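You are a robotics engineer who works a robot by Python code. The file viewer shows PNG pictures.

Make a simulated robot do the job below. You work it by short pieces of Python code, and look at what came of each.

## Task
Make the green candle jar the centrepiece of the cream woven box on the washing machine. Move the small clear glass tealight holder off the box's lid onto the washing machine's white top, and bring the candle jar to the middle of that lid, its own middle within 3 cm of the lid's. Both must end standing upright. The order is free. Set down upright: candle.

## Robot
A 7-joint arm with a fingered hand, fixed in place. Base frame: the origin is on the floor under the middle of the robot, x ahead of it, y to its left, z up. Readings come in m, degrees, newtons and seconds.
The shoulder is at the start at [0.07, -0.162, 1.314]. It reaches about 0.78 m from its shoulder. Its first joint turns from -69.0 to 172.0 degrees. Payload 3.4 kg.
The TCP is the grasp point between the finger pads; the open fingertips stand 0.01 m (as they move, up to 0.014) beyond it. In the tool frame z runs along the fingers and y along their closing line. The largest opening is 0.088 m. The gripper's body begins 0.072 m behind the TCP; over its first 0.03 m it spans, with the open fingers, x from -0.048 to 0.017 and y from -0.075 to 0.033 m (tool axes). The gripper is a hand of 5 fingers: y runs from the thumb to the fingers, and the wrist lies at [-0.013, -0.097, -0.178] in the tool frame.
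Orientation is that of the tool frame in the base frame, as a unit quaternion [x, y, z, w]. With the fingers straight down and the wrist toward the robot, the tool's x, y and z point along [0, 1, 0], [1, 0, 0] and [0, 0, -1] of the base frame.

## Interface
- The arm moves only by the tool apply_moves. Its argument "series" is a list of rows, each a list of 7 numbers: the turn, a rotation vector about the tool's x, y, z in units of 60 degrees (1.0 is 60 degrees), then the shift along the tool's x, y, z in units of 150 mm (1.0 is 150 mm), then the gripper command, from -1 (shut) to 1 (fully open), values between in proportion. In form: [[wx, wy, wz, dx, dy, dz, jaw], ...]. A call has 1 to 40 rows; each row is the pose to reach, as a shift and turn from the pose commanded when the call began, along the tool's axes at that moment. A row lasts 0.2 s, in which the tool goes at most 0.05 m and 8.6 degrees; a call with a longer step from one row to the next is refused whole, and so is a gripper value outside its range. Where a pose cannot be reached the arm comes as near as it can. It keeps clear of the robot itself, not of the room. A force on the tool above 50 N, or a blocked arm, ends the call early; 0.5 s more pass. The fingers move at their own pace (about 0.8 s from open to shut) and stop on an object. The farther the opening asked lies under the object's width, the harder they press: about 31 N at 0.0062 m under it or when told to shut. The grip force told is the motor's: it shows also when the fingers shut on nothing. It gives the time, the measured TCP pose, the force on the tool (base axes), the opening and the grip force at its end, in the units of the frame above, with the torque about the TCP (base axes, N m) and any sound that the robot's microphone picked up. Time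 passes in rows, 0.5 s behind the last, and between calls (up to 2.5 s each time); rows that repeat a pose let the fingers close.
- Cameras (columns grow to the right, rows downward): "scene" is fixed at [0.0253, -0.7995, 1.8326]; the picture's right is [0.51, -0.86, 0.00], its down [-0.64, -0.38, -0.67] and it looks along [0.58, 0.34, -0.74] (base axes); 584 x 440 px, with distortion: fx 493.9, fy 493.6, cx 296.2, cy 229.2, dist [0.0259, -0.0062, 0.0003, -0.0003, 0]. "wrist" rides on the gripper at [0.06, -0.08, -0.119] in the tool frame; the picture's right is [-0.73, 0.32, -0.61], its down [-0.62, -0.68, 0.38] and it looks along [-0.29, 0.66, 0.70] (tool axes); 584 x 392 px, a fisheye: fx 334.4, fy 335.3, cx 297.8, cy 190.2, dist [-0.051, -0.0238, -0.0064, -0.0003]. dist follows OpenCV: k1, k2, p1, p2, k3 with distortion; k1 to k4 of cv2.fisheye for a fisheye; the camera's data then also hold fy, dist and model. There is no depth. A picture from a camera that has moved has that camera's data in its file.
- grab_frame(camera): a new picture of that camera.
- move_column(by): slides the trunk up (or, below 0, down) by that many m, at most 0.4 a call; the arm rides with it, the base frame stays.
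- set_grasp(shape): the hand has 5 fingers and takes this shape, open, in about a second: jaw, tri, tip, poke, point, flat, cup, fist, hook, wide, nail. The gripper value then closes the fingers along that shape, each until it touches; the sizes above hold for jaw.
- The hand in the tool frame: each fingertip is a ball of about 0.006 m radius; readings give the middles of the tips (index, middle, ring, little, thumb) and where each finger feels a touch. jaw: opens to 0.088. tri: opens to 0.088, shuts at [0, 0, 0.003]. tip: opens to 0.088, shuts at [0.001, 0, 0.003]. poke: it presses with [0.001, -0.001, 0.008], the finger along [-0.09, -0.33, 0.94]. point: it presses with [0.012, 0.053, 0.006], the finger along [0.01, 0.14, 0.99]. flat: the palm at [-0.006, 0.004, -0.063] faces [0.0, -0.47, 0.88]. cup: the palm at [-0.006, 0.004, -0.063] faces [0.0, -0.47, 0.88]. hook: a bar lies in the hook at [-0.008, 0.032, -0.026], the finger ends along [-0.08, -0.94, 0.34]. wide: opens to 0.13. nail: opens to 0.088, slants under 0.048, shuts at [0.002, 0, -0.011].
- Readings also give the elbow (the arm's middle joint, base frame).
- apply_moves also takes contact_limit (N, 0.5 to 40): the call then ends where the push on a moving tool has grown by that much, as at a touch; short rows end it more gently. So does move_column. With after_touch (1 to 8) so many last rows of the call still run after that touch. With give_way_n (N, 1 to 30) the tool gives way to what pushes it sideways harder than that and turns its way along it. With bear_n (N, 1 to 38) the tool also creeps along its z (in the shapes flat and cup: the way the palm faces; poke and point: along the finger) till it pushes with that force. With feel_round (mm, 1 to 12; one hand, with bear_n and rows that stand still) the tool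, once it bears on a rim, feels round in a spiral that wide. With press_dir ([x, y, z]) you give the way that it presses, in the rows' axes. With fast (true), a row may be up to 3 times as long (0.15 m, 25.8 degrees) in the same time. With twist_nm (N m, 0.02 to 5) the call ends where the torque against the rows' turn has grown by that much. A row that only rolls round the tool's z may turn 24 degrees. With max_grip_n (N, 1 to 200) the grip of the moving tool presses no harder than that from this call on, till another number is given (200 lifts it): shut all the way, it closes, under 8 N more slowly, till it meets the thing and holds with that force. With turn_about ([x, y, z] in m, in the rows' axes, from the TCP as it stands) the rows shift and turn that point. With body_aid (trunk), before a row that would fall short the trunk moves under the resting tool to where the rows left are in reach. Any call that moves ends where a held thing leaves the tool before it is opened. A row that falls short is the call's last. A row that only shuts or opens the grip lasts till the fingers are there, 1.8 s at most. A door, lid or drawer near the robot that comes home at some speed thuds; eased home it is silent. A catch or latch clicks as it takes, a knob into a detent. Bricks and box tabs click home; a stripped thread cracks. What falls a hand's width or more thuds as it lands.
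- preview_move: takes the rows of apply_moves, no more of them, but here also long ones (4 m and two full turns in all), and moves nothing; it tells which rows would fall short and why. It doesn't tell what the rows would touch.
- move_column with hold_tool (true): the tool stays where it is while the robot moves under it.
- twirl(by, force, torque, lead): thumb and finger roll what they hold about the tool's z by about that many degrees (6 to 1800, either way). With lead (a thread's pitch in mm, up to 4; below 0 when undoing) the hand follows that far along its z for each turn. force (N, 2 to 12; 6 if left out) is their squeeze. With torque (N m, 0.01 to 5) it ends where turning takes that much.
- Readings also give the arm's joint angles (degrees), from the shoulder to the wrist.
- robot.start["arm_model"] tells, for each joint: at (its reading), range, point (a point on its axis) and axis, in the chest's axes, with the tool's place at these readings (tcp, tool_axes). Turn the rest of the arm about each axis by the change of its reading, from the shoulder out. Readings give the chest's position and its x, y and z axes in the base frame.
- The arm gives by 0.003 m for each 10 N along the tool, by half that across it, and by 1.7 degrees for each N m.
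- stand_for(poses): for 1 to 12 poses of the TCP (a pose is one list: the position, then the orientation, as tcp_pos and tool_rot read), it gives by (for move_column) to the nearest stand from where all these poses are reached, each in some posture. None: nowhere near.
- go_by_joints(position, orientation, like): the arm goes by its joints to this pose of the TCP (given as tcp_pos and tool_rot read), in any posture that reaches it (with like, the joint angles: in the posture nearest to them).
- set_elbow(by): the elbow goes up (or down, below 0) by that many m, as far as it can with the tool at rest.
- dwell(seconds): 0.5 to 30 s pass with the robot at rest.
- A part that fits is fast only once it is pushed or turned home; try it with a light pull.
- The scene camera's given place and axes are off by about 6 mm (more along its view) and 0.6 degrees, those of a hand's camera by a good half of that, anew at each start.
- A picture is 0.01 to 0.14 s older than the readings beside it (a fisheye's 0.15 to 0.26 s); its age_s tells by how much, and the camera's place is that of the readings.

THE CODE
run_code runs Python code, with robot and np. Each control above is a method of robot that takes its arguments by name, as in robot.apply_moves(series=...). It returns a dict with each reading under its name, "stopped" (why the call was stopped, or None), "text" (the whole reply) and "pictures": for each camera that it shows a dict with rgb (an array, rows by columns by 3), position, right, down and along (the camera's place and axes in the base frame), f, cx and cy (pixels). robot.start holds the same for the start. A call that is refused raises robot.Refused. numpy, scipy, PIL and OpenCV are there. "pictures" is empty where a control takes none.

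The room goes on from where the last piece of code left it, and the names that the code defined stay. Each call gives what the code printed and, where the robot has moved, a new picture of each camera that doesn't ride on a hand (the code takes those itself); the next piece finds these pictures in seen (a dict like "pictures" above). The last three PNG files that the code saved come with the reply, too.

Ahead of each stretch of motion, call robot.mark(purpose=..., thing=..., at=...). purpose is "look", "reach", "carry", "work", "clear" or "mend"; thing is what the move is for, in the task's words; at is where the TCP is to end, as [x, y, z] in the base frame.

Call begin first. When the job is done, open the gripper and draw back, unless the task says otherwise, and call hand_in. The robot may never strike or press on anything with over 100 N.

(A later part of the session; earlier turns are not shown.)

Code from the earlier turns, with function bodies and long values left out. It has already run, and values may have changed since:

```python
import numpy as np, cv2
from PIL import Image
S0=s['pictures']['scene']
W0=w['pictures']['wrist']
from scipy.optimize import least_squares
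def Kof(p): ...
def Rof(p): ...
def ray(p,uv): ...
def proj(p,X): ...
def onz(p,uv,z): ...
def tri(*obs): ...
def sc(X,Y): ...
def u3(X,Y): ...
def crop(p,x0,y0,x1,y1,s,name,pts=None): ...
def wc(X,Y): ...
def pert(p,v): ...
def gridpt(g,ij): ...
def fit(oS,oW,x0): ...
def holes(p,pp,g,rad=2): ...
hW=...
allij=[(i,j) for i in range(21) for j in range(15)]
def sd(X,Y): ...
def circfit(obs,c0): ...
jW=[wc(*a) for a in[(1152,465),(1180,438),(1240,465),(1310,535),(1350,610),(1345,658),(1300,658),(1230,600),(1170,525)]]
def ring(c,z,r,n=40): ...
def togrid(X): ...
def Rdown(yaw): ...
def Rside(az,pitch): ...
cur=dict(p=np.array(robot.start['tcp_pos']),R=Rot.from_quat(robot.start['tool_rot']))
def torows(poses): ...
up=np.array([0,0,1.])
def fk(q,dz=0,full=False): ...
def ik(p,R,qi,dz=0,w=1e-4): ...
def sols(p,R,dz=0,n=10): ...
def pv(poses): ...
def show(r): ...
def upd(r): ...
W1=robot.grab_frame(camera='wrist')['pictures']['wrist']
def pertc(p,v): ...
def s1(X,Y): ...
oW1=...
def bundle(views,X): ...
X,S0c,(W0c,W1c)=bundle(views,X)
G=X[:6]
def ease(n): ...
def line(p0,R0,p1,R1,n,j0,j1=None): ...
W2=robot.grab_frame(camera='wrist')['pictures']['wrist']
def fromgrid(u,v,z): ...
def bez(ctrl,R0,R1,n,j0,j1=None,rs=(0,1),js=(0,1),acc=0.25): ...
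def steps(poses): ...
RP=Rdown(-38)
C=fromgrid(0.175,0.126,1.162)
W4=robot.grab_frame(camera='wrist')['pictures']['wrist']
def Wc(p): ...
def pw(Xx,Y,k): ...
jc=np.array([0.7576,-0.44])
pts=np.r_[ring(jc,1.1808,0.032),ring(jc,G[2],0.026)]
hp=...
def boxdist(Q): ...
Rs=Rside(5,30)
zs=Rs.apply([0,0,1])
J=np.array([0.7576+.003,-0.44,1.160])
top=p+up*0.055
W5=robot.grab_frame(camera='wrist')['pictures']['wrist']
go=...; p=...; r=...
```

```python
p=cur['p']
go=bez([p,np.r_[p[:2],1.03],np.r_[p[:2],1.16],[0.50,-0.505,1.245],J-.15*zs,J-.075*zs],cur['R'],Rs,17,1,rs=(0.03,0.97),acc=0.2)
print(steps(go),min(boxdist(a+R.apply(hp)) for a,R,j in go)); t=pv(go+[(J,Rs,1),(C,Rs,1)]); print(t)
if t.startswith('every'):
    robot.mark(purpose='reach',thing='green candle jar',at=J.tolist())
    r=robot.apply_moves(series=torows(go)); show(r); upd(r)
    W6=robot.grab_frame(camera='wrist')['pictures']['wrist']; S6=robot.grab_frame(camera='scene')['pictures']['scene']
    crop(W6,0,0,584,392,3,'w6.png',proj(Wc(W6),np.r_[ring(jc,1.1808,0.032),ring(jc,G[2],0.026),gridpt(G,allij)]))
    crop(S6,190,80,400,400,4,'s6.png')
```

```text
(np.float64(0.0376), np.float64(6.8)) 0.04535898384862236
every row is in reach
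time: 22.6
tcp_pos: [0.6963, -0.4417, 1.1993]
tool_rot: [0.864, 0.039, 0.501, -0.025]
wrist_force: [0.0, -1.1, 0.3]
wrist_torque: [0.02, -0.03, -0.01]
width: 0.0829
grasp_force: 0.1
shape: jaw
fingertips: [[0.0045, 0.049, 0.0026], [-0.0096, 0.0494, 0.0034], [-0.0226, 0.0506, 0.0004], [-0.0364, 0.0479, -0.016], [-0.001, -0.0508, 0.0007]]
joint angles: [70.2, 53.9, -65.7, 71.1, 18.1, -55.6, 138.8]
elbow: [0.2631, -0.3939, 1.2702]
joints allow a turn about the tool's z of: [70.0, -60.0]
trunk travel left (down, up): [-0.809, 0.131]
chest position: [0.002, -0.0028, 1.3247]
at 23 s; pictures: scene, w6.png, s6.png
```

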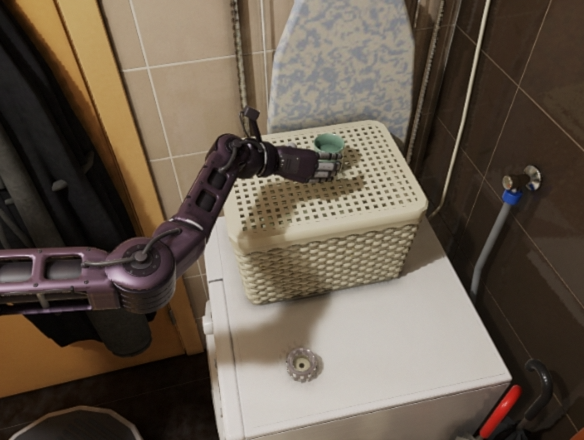

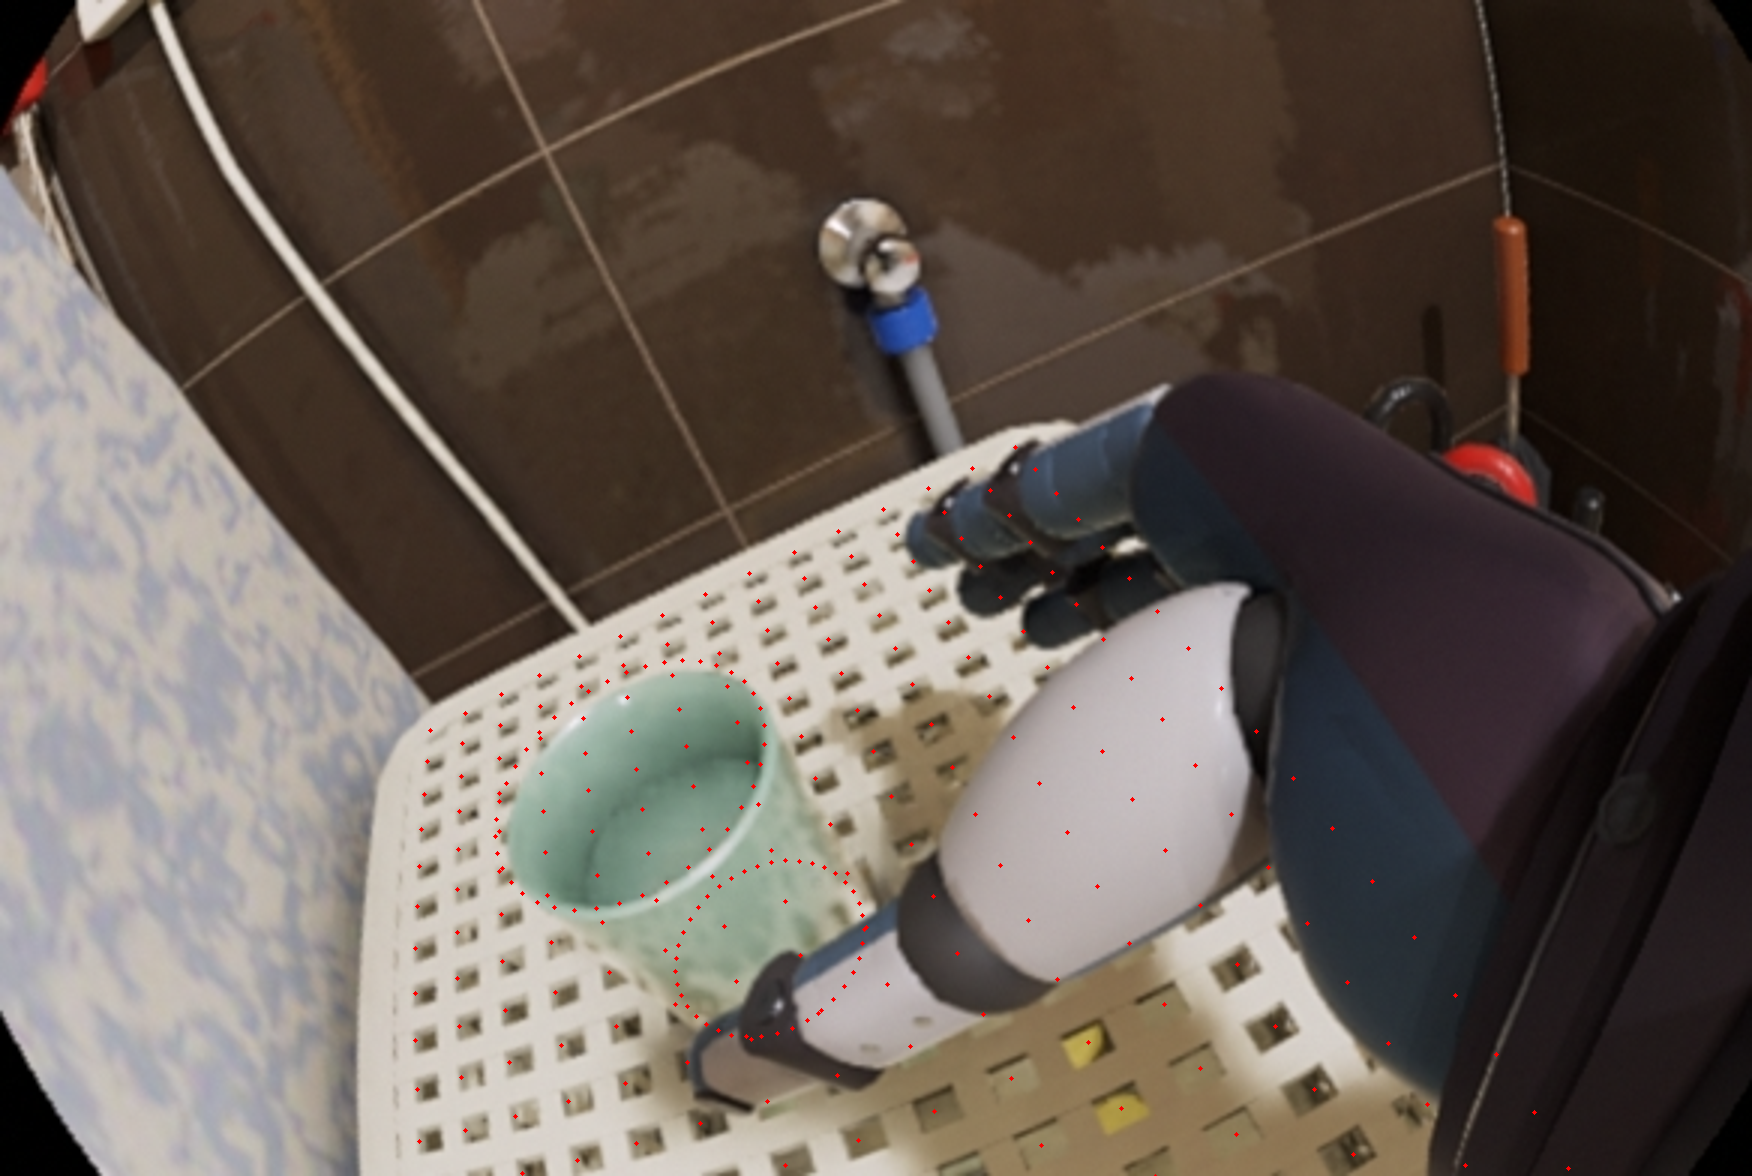

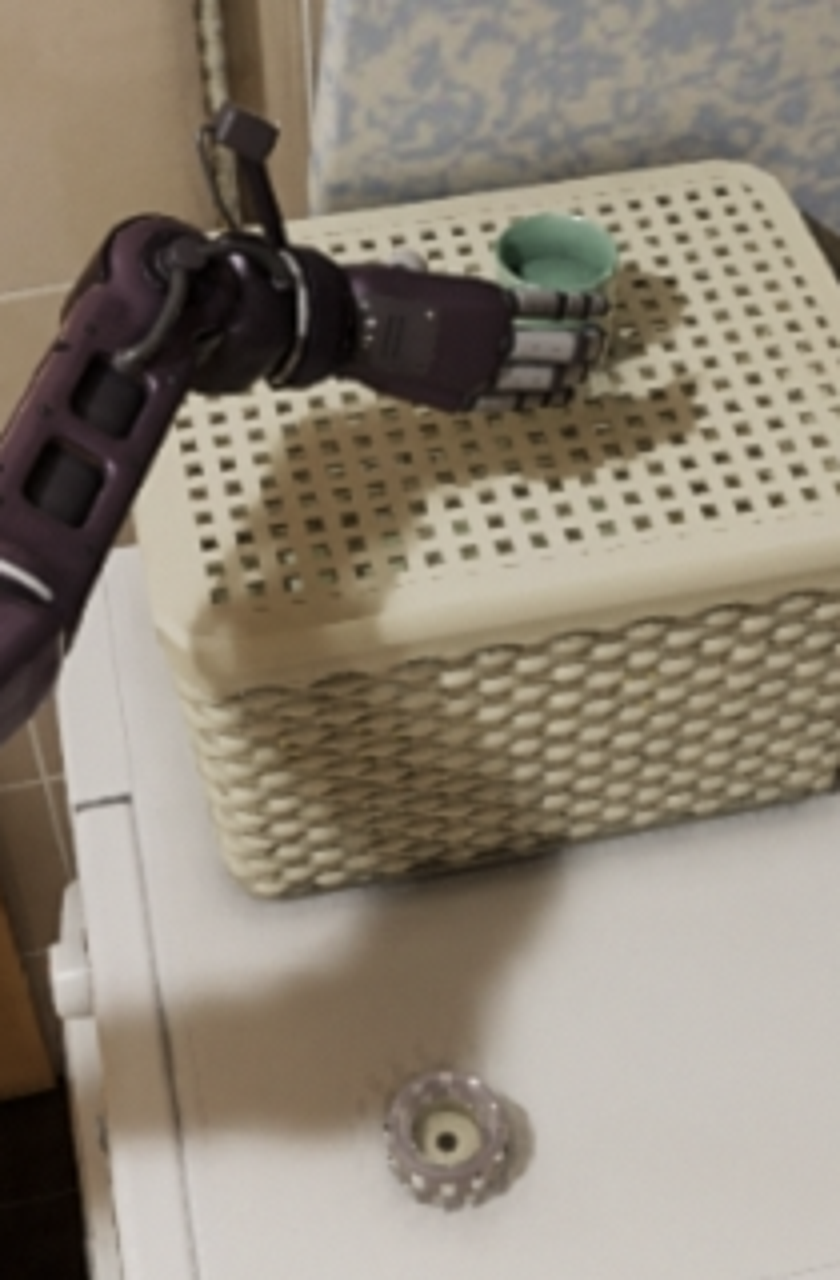

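```python
def holes2(p,pp,g,off,sel):
    im=p['rgb'].astype(float).mean(2); out=[]
    for ij in sel:
        uv=proj(pp,gridpt(g,ij))[0]+off; c=uv.copy()
        for it in range(5):
            u0,v0=np.round(c).astype(int); Pp=im[v0-6:v0+7,u0-6:u0+7]; yy,xx=np.mgrid[v0-6:v0+7,u0-6:u0+7]
            bg=np.percentile(Pp,80); w=np.clip(bg-Pp-10,0,35)*np.exp(-((xx-c[0])**2+(yy-c[1])**2)/(2*3.5**2))
            c=np.array([(w*xx).sum(),(w*yy).sum()])/w.sum()
        if np.linalg.norm(c-uv)<2.5: out.append((ij,c))
    return out
sel=[(i,j) for i in range(10,20) for j in(13,14)]+[(i,j) for i in range(16,20) for j in range(4,8)]
oW6=holes2(W6,Wc(W6),G,np.array([1.5,1.5]),sel)+[((6,4),u3(1234,969)),((5,4),u3(1272,1026)),((4,4),u3(1310,1088)),((3,4),u3(1349,1156)),((6,6),u3(1086,1046)),((5,6),u3(1119,1109)),((6,8),u3(938,1111))]
print(len(oW6),[ (ij,(c-proj(Wc(W6),gridpt(G,ij))[0]).round(1).tolist()) for ij,c in oW6[-9:]])
views=[(W0,hW,0.7),(W1,oW1,0.6),(W6,oW6,0.7)]
X,S0c,(W0c,W1c,W6c)=bundle(views,np.r_[X[:30],np.zeros(6)]); G=X[:6]
jW6=[u3(*a) for a in[(505,840),(520,785),(570,722),(640,678),(700,668),(755,690),(778,745),(760,810),(710,872),(650,908),(590,918),(530,895)]]
jS=[np.array([300+(a+.5)/18-.5,120+(b+.5)/18-.5]) for a,b in[(248,405),(300,300),(400,255),(520,238),(650,262),(760,320),(806,420),(760,520),(650,578),(520,596),(400,575),(295,512)]]
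jf=circfit([(S0c,jS),(W0c,jW),(W6c,jW6)],[.759,-.438,1.18,.03]); print('jar',jf,togrid(jf[0]))
print('far edge', togrid(onz(W6c,np.array([u3(358,1000),u3(370,830)]),G[2]-.003)),'right edge',togrid(onz(W6c,np.array([u3(500,668),u3(700,565),u3(900,472)]),G[2]-.003)))
print('left edge',togrid(onz(W1c,np.array([u3(262,640),u3(300,850)]),G[2]-.015)))
z0=robot.preview_move(series=[[0,0,0,0,0,0,1]])
ft=np.array(z0['fingertips at the last pose, as now bent (base frame)']); 
print((ft-cur['R'].apply(cur['r']['fingertips'])).mean(0).round(4),cur['p'])
print(np.degrees((Rs.inv()*cur['R']).as_rotvec()))
```

```text
37 [((19, 6), [1.9, 1.8]), ((19, 7), [2.2, 1.8]), ((6, 4), [26.3, -68.9]), ((5, 4), [27.4, -72.6]), ((4, 4), [28.7, -74.1]), ((3, 4), [30.9, -72.3]), ((6, 6), [32.4, -67.2]), ((5, 6), [33.7, -69.2]), ((6, 8), [36.9, -63.1])]
grid [ 0.4848 -0.4161  1.1227 -0.7924  0.0176  0.0176] scene [-0.0226 -0.0407 -0.0014] [0.25 0.62 1.27] wrist [ 0.028   0.0456 -0.0146] [ 1.16 -0.47 -1.43] max 134.57
[0.0016 0.0016 0.0026 0.0033 0.0001 0.0001]
jar (array([ 0.7254, -0.4528,  1.1838,  0.0374]), np.float64(0.0249)) [0.1951031  0.14554229]
far edge [[0.23422072 0.2773086 ]
 [0.33266315 0.28081887]] right edge [[0.41569446 0.21774956]
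 [0.41473649 0.11652224]
 [0.4075011  0.01997183]]
left edge [[-0.03564178  0.22326277]
 [-0.04183524  0.17746055]]
[ 0.6953 -0.444   1.1999] [ 0.6963 -0.4417  1.1993]
[0.38307666 0.22587205 0.05233561]
at 23 s; pictures: scene
```

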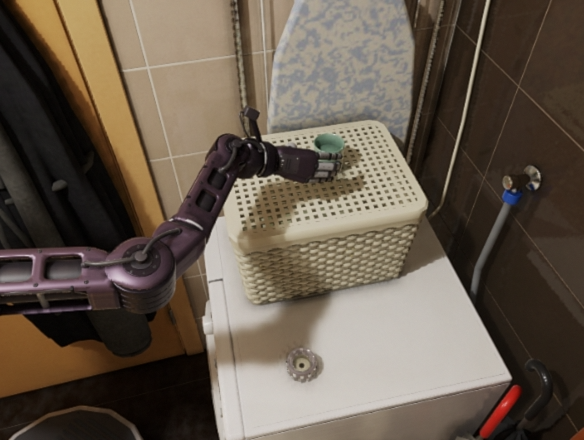

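```python
X=np.r_[0.5215,-0.3825,1.1099,-0.8176,0.0179,0.0179,np.zeros(24)]
X,S0c,(W0c,W1c)=bundle(views[:2],X); G=X[:6]
pa=proj(Wc(W6),gridpt(G,allij))
oW6=oW6[:-7]+[(allij[np.argmin(np.linalg.norm(pa-c,axis=1))],c) for _,c in oW6[-7:]]
print([(ij,(c-proj(Wc(W6),gridpt(G,ij))[0]).round(1).tolist()) for ij,c in oW6[-7:]])
views=[(W0,hW,0.7),(W1,oW1,0.6),(W6,oW6,0.7)]
X,S0c,(W0c,W1c,W6c)=bundle(views,np.r_[X[:30],np.zeros(6)]); G=X[:6]
jf=circfit([(S0c,jS),(W0c,jW),(W6c,jW6)],[.759,-.438,1.18,.03]); print('jar',jf,togrid(jf[0]))
print('far edge', togrid(onz(W6c,np.array([u3(358,1000),u3(370,830)]),G[2]-.005)),'right edge',togrid(onz(W6c,np.array([u3(500,668),u3(700,565),u3(900,472)]),G[2]-.005)))
print('left edge',togrid(onz(W1c,np.array([u3(255,580),u3(248,520)]),G[2]-.015)),togrid(onz(S0c,np.array([sc(150,370),sc(185,560)]),G[2]-.01)))
print('C',fromgrid(0.175,0.1255,0))
```

```text
grid [ 0.5215 -0.3825  1.1099 -0.8176  0.0179  0.0179] scene [-0.0028 -0.0001 -0.0028] [ 0.19  0.68 -0.17] wrist [ 0.0028 -0.0008  0.0022] [ 0.04  0.   -0.56] max 2.12
[0.0023 0.0025 0.003  0.0028 0.0001 0.0001]
[((8, 2), [-1.0, 1.7]), ((7, 2), [-1.1, 0.2]), ((6, 2), [-1.4, -0.4]), ((5, 2), [-1.3, 0.8]), ((8, 4), [-0.7, 1.3]), ((7, 4), [-0.7, 0.3]), ((8, 6), [1.3, 0.2])]
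grid [ 0.5223 -0.3815  1.1078 -0.8184  0.0179  0.0179] scene [-0.0041  0.0003 -0.0012] [ 0.14  0.71 -0.24] wrist [ 0.0011 -0.0019  0.0018] [-0.06 -0.   -0.58] max 4.69
[0.0012 0.0011 0.0017 0.0025 0.0001 0.0001]
jar (array([ 0.7589, -0.4394,  1.179 ,  0.0331]), np.float64(0.0038)) [0.20389416 0.13316961]
far edge [[0.24497312 0.28744733]
 [0.32720071 0.28823005]] right edge [[0.38925934 0.2235146 ]
 [0.39209476 0.12784971]
 [0.39070517 0.04025794]]
left edge [[-0.0344726   0.24075037]
 [-0.03298876  0.255585  ]] [[-0.03414816  0.2258402 ]
 [-0.03384553  0.12067289]]
C [ 0.73355553 -0.42354586  0.        ]
at 23 s; pictures: none, as the robot has not moved
```

```python
def sync(jaw):
    z0=robot.preview_move(series=[[0,0,0,0,0,0,jaw]])
    ft=np.array(z0['fingertips at the last pose, as now bent (base frame)'])
    cur['p']=(ft-cur['R'].apply(cur['r']['fingertips'])).mean(0); return cur['p'].round(4)
print(W6['position']-cur['R'].apply([0.06,-0.08,-0.119]))
cur['p']=np.array([0.6953,-0.444,1.1999]); cur['R']=Rs
J=np.array([0.7613,-0.4394,1.159])
poses=line(cur['p'],Rs,J,Rs,5,1)
r=robot.apply_moves(series=torows(poses+[(J,Rs,1),(J,Rs,-1)]),max_grip_n=12); show(r); upd(r)
W7=robot.grab_frame(camera='wrist')['pictures']['wrist']; S7=robot.grab_frame(camera='scene')['pictures']['scene']
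jc=np.array([0.7588,-0.4396]); pts=np.r_[ring(jc,1.179,0.032),ring(jc,G[2],0.026)]
crop(W7,100,60,460,392,4,'w.png',proj(Wc(W7),pts))
crop(S7,250,100,400,220,8,'s.png',proj(S0c,pts))
```

```text
[ 0.69433775 -0.44240337  1.19849923]
time: 26.0
tcp_pos: [0.7606, -0.4399, 1.1581]
tool_rot: [0.864, 0.039, 0.501, -0.024]
wrist_force: [0.8, -0.5, 0.5]
mean force: [0.03, -0.08, 0.19]
wrist_torque: [0.0, -0.03, 0.04]
width: 0.0647
grasp_force: 12.0
shape: jaw
fingertips: [[0.0054, 0.0404, 0.0048], [-0.0088, 0.0341, 0.003], [-0.023, 0.036, 0.0003], [-0.0362, 0.0359, -0.0098], [0.0002, -0.036, 0.0029]]
touch: [[0.0065, 0.0295, -0.0194], [-0.0085, 0.0308, 0.0038], -, -, [0.0003, -0.0319, -0.0002]]
joint angles: [73.9, 33.9, -65.5, 32.7, 15.7, -37.0, 133.1]
elbow: [0.3344, -0.3132, 1.2617]
joints allow a turn about the tool's z of: [10.0, -40.0]
trunk travel left (down, up): [-0.809, 0.131]
chest position: [0.0019, -0.0028, 1.3247]
at 26 s; pictures: scene, w.png, s.png
```

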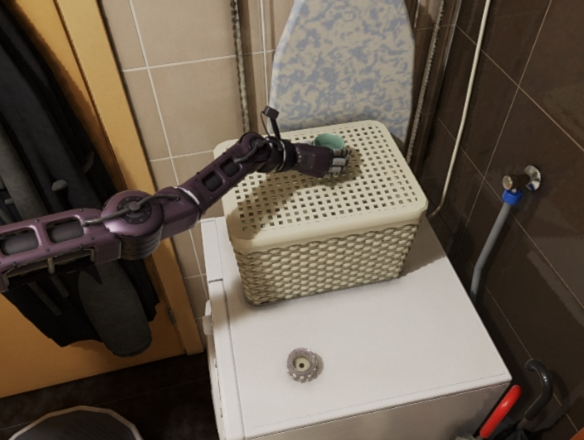

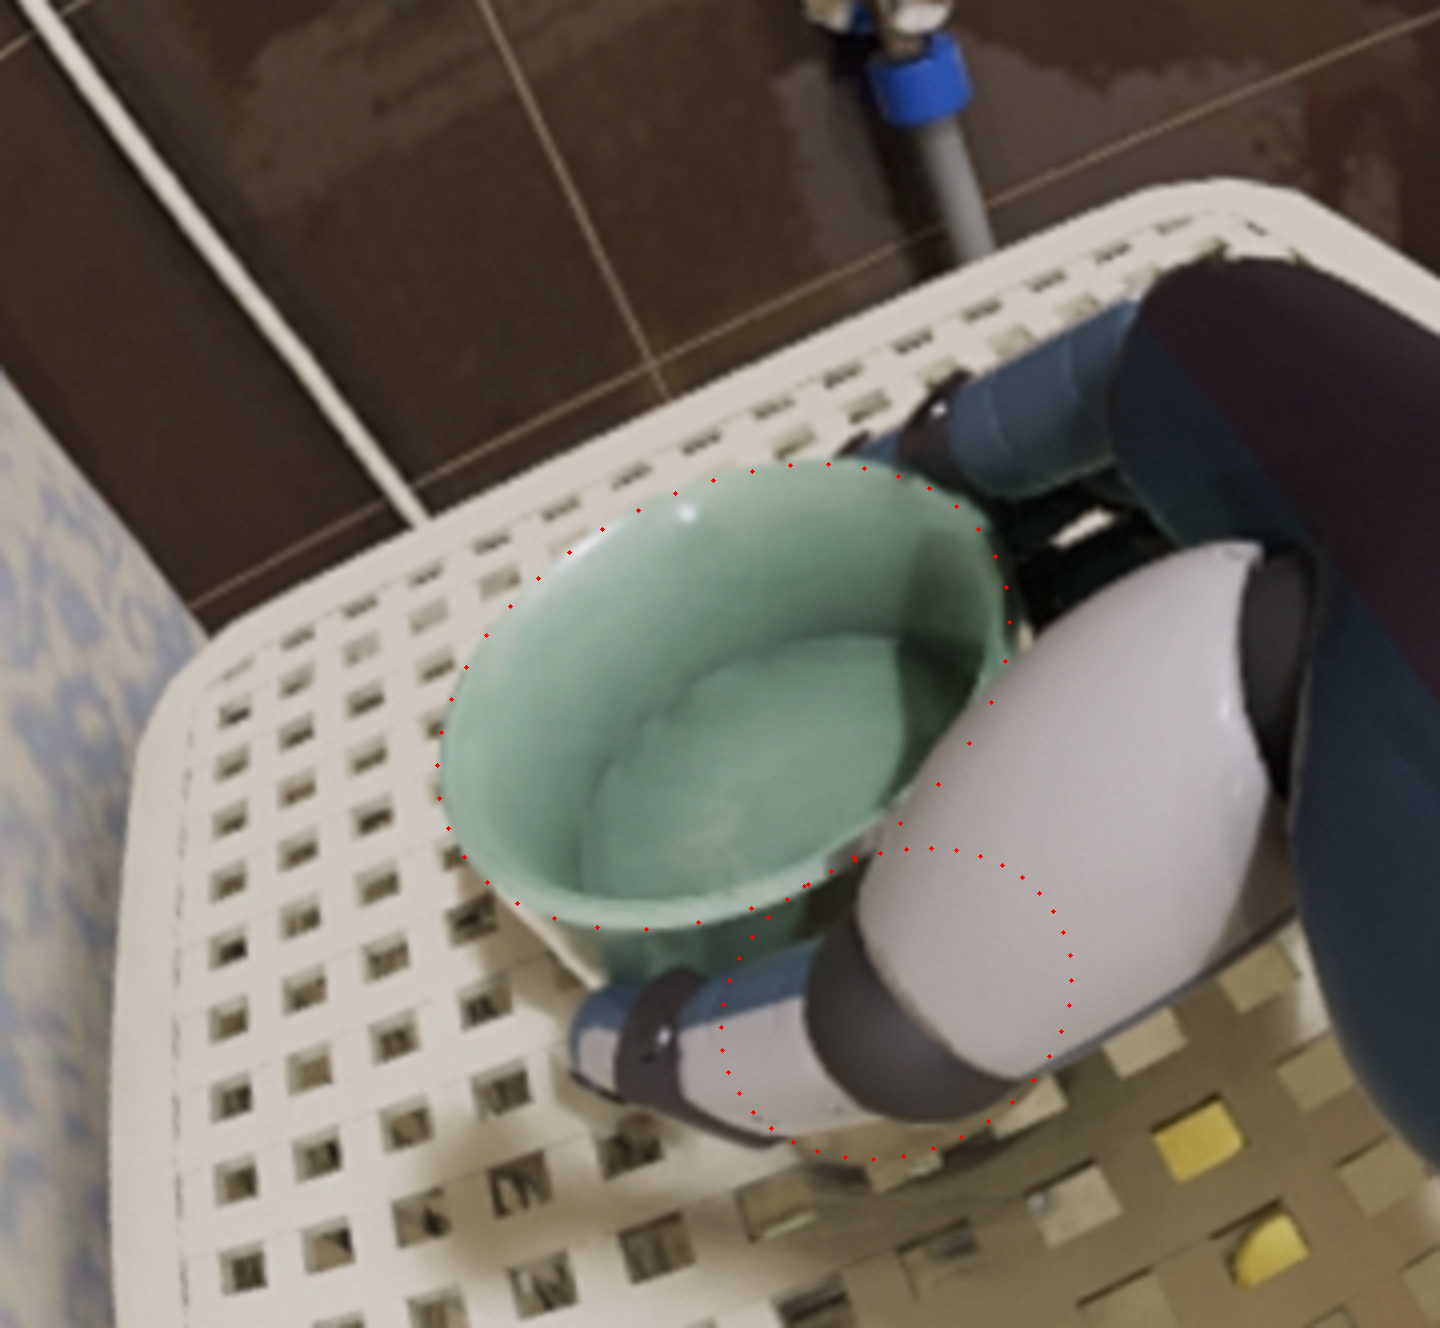

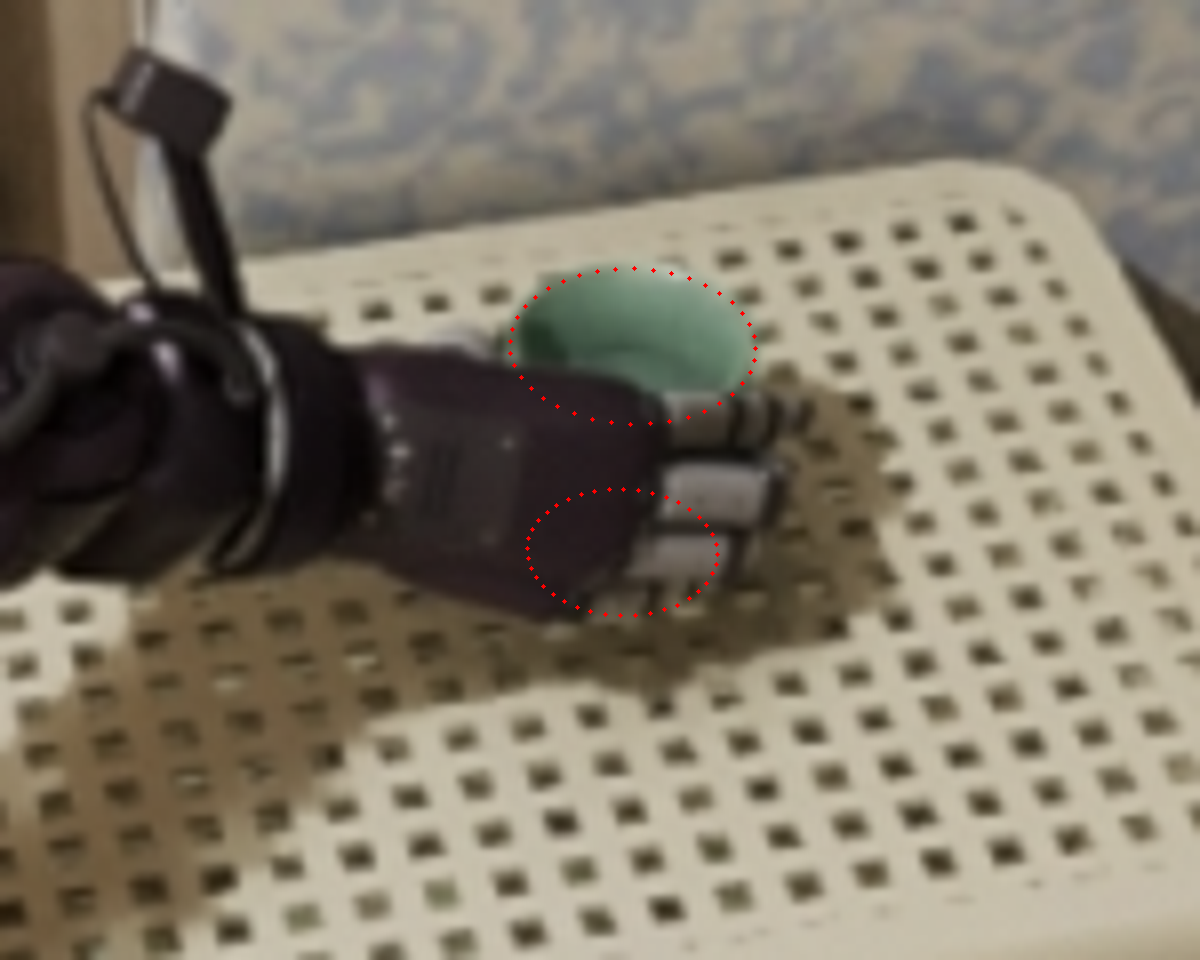

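```python
Cc=fromgrid(0.177,0.1255,0)[:2]; print(Cc)
cur['R']=Rs
p=cur['p'].copy(); tgt=np.r_[p[:2]+Cc-jc,p[2]+0.009]
arc=bez([p,p+up*0.034,np.r_[tgt[:2],p[2]+0.034],tgt],Rs,Rs,8,-1,acc=0.35)
for a,_,_ in arc: print(a.round(4))
t=pv(arc); print(t)
if t.startswith('every'):
    robot.mark(purpose='carry',thing='green candle jar',at=[float(tgt[0]),float(tgt[1]),float(p[2])])
    r=robot.apply_moves(series=torows(arc)); show(r); upd(r)
    W8=robot.grab_frame(camera='wrist')['pictures']['wrist']; S8=robot.grab_frame(camera='scene')['pictures']['scene']
    dz=cur['p'][2]-p[2]; c8=jc+cur['p'][:2]-p[:2]; print(c8,dz)
    pts=np.r_[ring(c8,1.179+dz,0.032),ring(c8,G[2]+dz,0.026)]
    crop(W8,100,60,460,392,4,'w.png',proj(Wc(W8),pts))
    crop(S8,250,100,400,220,8,'s.png',proj(S0c,pts))
```

```text
[ 0.73492225 -0.42500603]
[ 0.7606 -0.4399  1.1615]
[ 0.7601 -0.4396  1.1704]
[ 0.7581 -0.4384  1.182 ]
[ 0.752  -0.4346  1.1913]
[ 0.7422 -0.4287  1.1895]
[ 0.7377 -0.4259  1.1792]
[ 0.7368 -0.4253  1.1704]
[ 0.7367 -0.4253  1.1671]
every row is in reach
time: 28.1
tcp_pos: [0.7379, -0.4263, 1.1672]
tool_rot: [0.864, 0.039, 0.501, -0.024]
wrist_force: [-0.1, 0.0, -1.5]
wrist_torque: [-0.03, 0.02, 0.01]
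width: 0.0627
grasp_force: 11.4
shape: jaw
fingertips: [[0.0051, 0.0407, 0.0047], [-0.0088, 0.0341, 0.003], [-0.023, 0.036, 0.0003], [-0.0362, 0.0359, -0.0098], [-0.0004, -0.0356, 0.0023]]
touch: [[0.007, 0.0289, -0.0193], [-0.0075, 0.0312, 0.0024], -, -, [-0.0012, -0.0326, -0.0011]]
joint angles: [71.4, 43.0, -67.6, 54.4, 14.9, -48.8, 139.5]
elbow: [0.3084, -0.3542, 1.2559]
joints allow a turn about the tool's z of: [40.0, -50.0]
trunk travel left (down, up): [-0.809, 0.131]
chest position: [0.0018, -0.0041, 1.3233]
[ 0.7361 -0.426 ] 0.009100000000000108
at 28 s; pictures: scene, w.png, s.png
```

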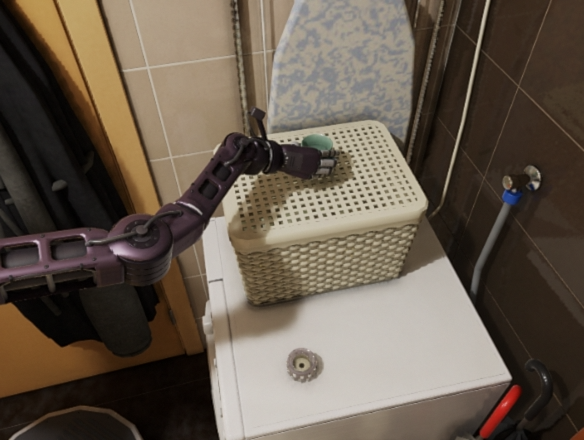

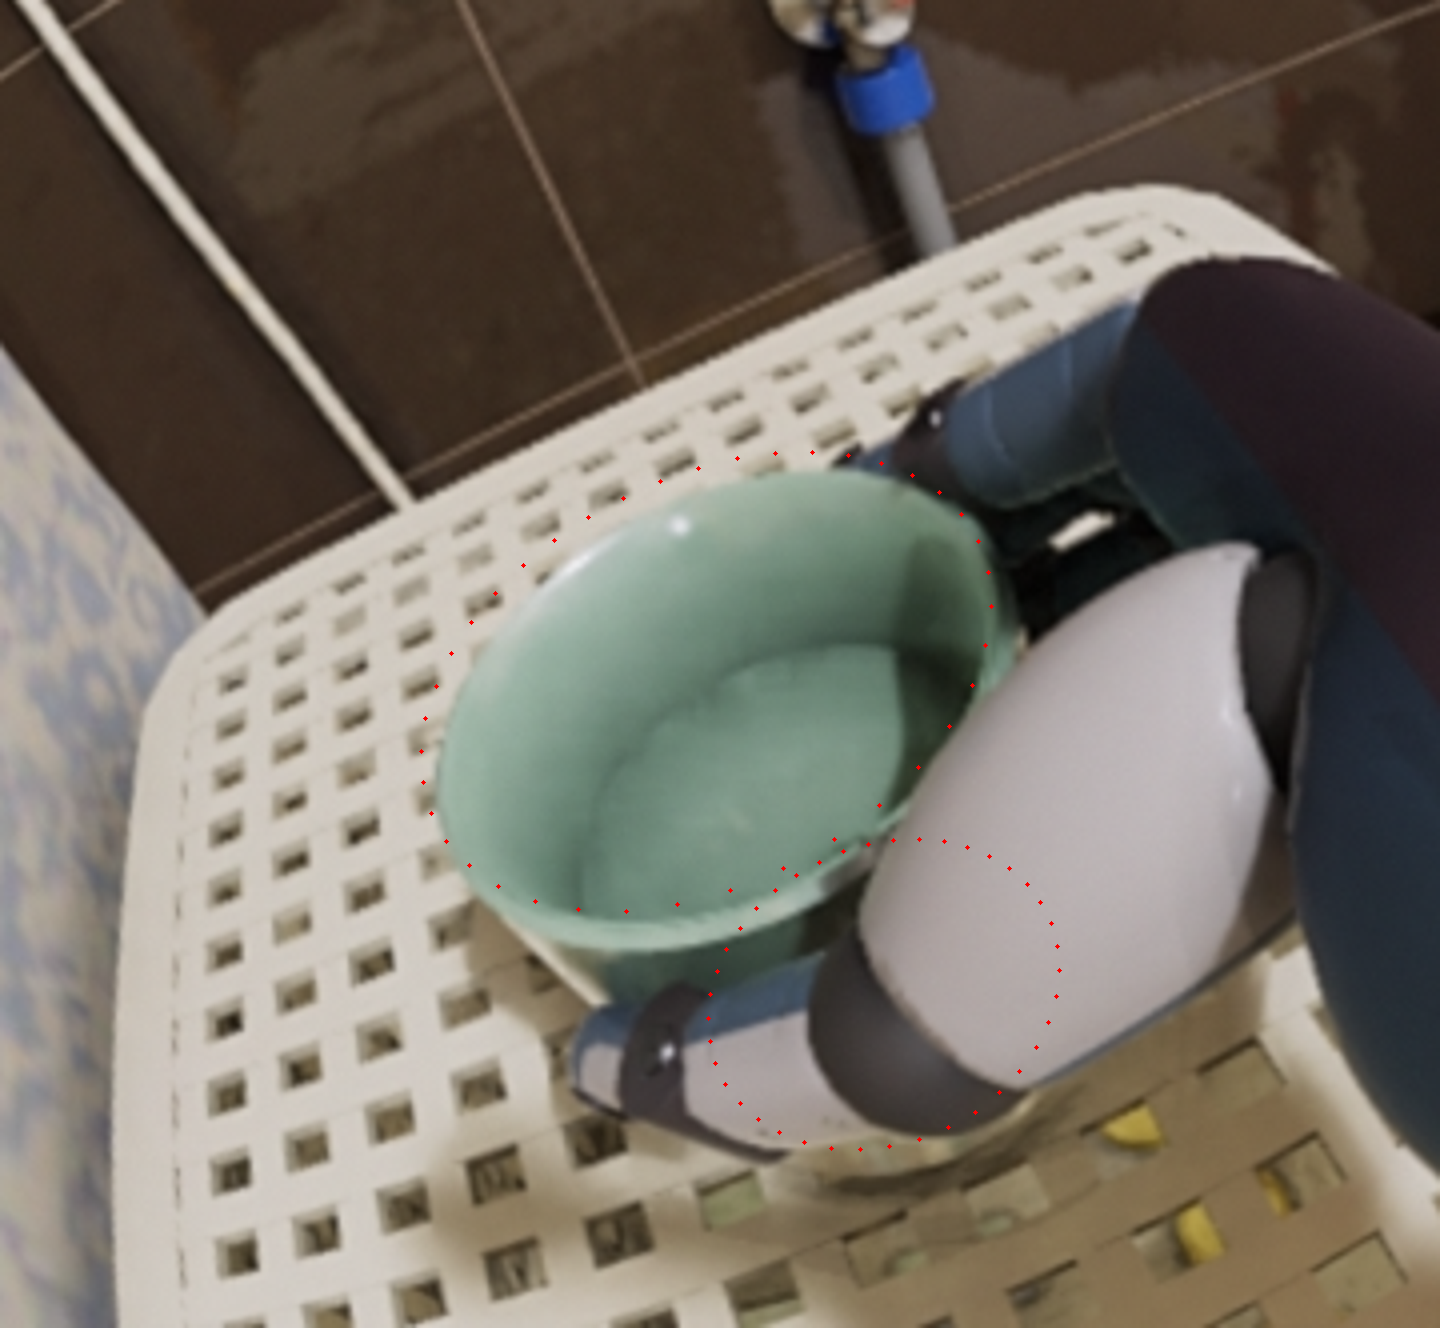

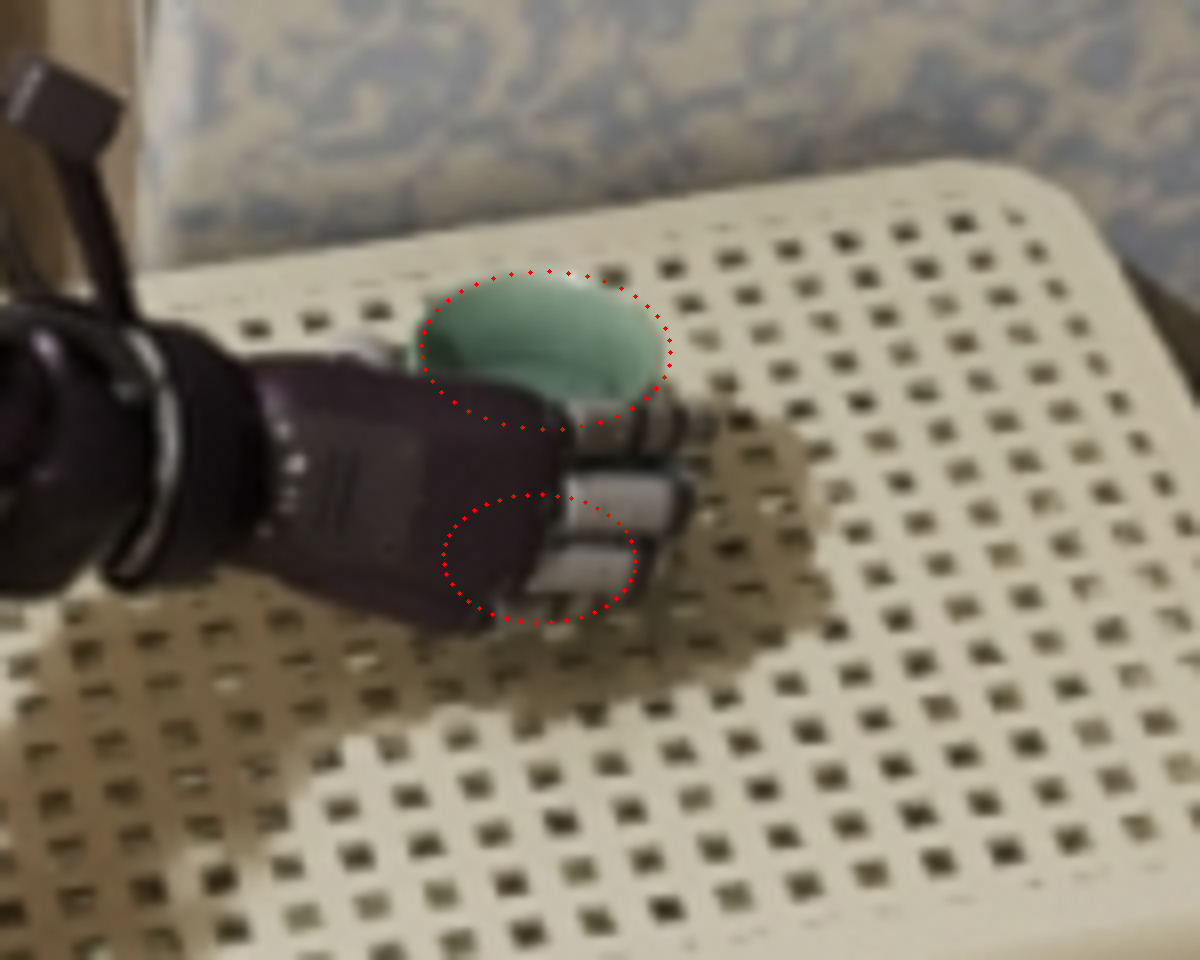

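```python
cur['R']=Rs; p=cur['p'].copy()
poses=[(p-up*d,Rs,-1) for d in np.arange(1,7)*0.0022]
r=robot.apply_moves(series=torows(poses),contact_limit=3); show(r); upd(r)
W9=robot.grab_frame(camera='wrist')['pictures']['wrist']; S9=robot.grab_frame(camera='scene')['pictures']['scene']
pts=np.r_[ring(Cc,1.179,0.032),ring(Cc,G[2],0.026)]
crop(W9,100,60,460,392,4,'w.png',proj(Wc(W9),pts))
crop(S9,250,100,400,220,8,'s.png',proj(S0c,pts))
```

```text
time: 29.9
tcp_pos: [0.7378, -0.4236, 1.1584]
tool_rot: [0.864, 0.041, 0.502, -0.024]
wrist_force: [-0.3, 0.6, 0.3]
wrist_torque: [-0.01, 0.03, 0.01]
width: 0.0631
grasp_force: 11.9
shape: jaw
fingertips: [[0.0042, 0.0407, 0.0055], [-0.0087, 0.0344, 0.0038], [-0.023, 0.036, 0.0003], [-0.0362, 0.0359, -0.0098], [-0.0004, -0.0356, 0.0023]]
touch: [[0.0076, 0.0295, -0.0202], [-0.0076, 0.0312, 0.0031], -, -, [0.0004, -0.0319, 0.0001]]
joint angles: [70.5, 42.2, -67.2, 53.3, 13.8, -47.9, 140.2]
elbow: [0.3055, -0.3523, 1.2512]
joints allow a turn about the tool's z of: [40.0, -50.0]
trunk travel left (down, up): [-0.81, 0.13]
chest position: [0.0013, -0.0039, 1.3233]
stopped in row 6: the force on the tool changed by as much as was asked; the commanded pose now lies on the row's line, as far along as the tool got
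at 30 s; pictures: scene, w.png, s.png
```

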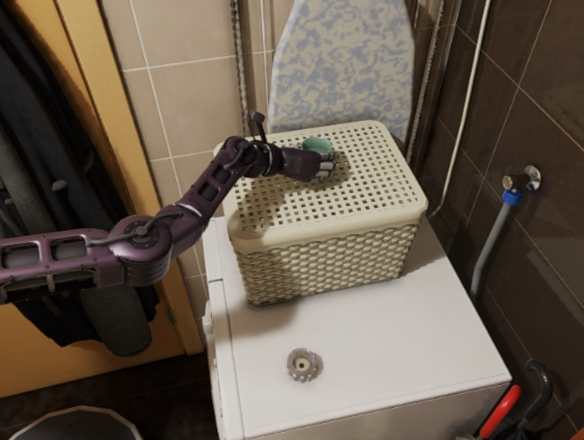

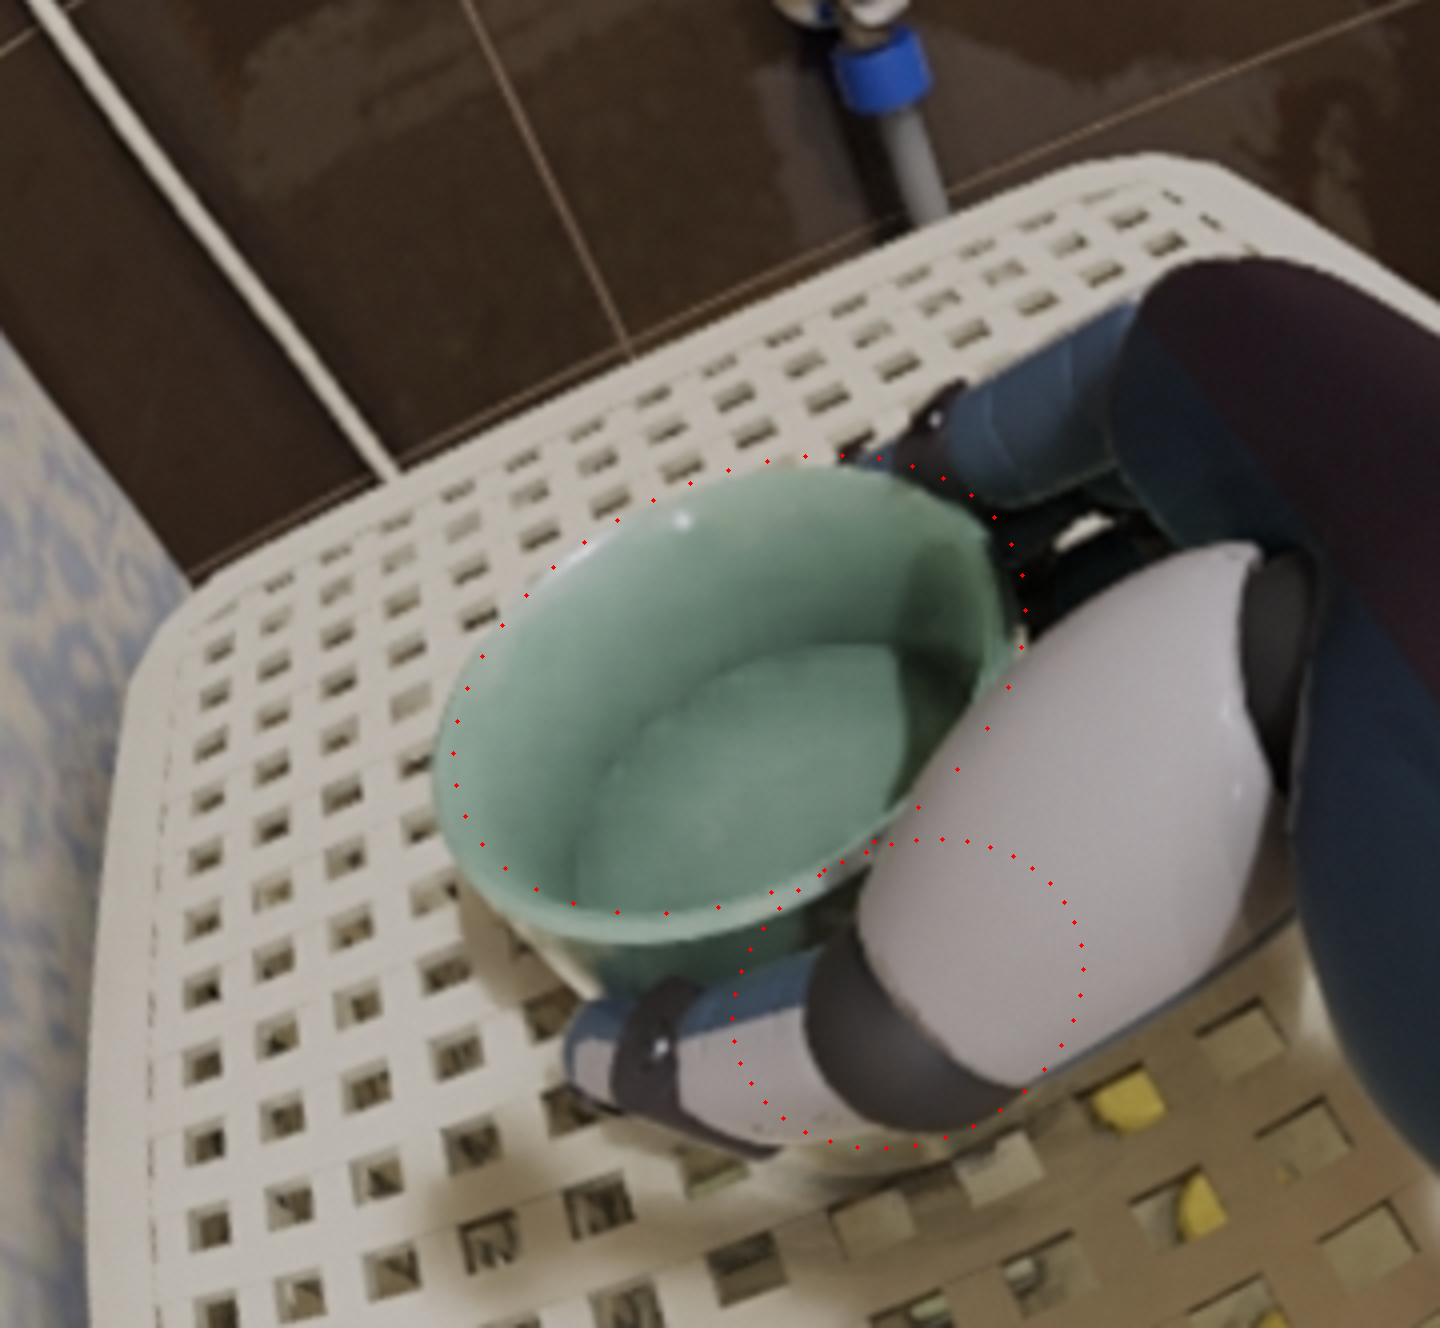

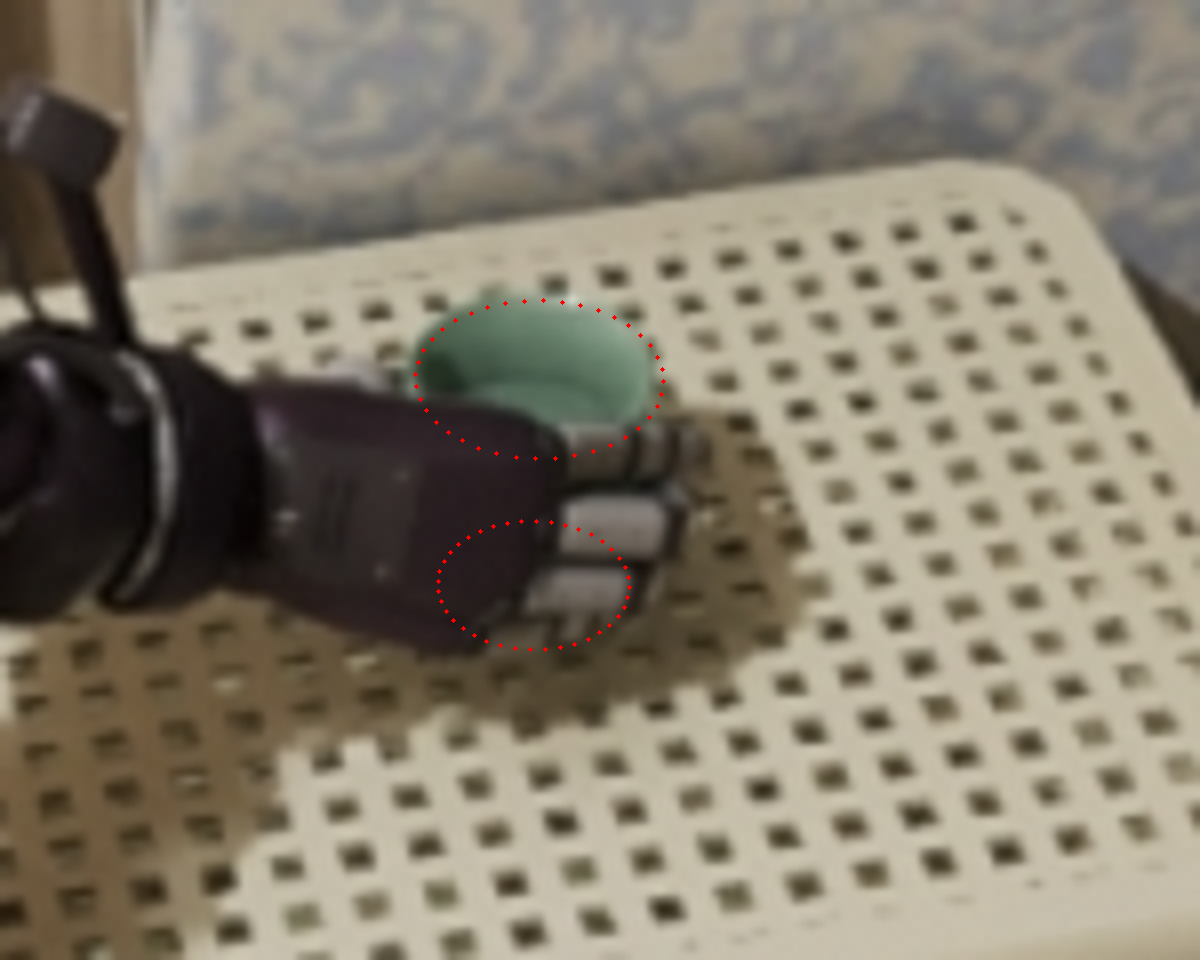

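```python
cur['R']=Rs; p=cur['p'].copy()
end=p-zs*0.16+up*0.02
back=bez([p,p-zs*0.09,end],Rs,Rs,7,1,acc=0.35)
t=pv(back); print(t,steps(back))
if t.startswith('every'):
    robot.mark(purpose='clear',thing='green candle jar',at=end.tolist())
    r=robot.apply_moves(series=torows([(p,Rs,1)]+back)); show(r); upd(r)
    W10=robot.grab_frame(camera='wrist')['pictures']['wrist']; S10=robot.grab_frame(camera='scene')['pictures']['scene']
    crop(W10,60,120,380,392,5,'w.png',proj(Wc(W10),pts))
    crop(S10,190,100,450,400,5,'s.png',proj(S0c,np.r_[pts,gridpt(G,[(0,0),(0,14),(19,14),(19,0)])]))
```

```text
every row is in reach (np.float64(0.0328), np.float64(0.0))
time: 33.7
tcp_pos: [0.5995, -0.4378, 1.2592]
tool_rot: [0.864, 0.04, 0.502, -0.024]
wrist_force: [0.3, 1.3, -0.6]
wrist_torque: [0.01, 0.01, -0.02]
width: 0.0837
grasp_force: 0.1
shape: jaw
fingertips: [[0.0059, 0.0506, 0.002], [-0.0088, 0.05, 0.0029], [-0.0229, 0.0509, 0.0], [-0.0364, 0.048, -0.0166], [-0.0007, -0.0501, 0.0007]]
joint angles: [70.9, 71.9, -62.7, 101.3, 25.3, -70.3, 140.2]
elbow: [0.1886, -0.4468, 1.2938]
joints allow a turn about the tool's z of: [70.0, -80.0]
trunk travel left (down, up): [-0.81, 0.13]
chest position: [-0.0006, -0.0032, 1.32]
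at 34 s; pictures: scene, w.png, s.png
```

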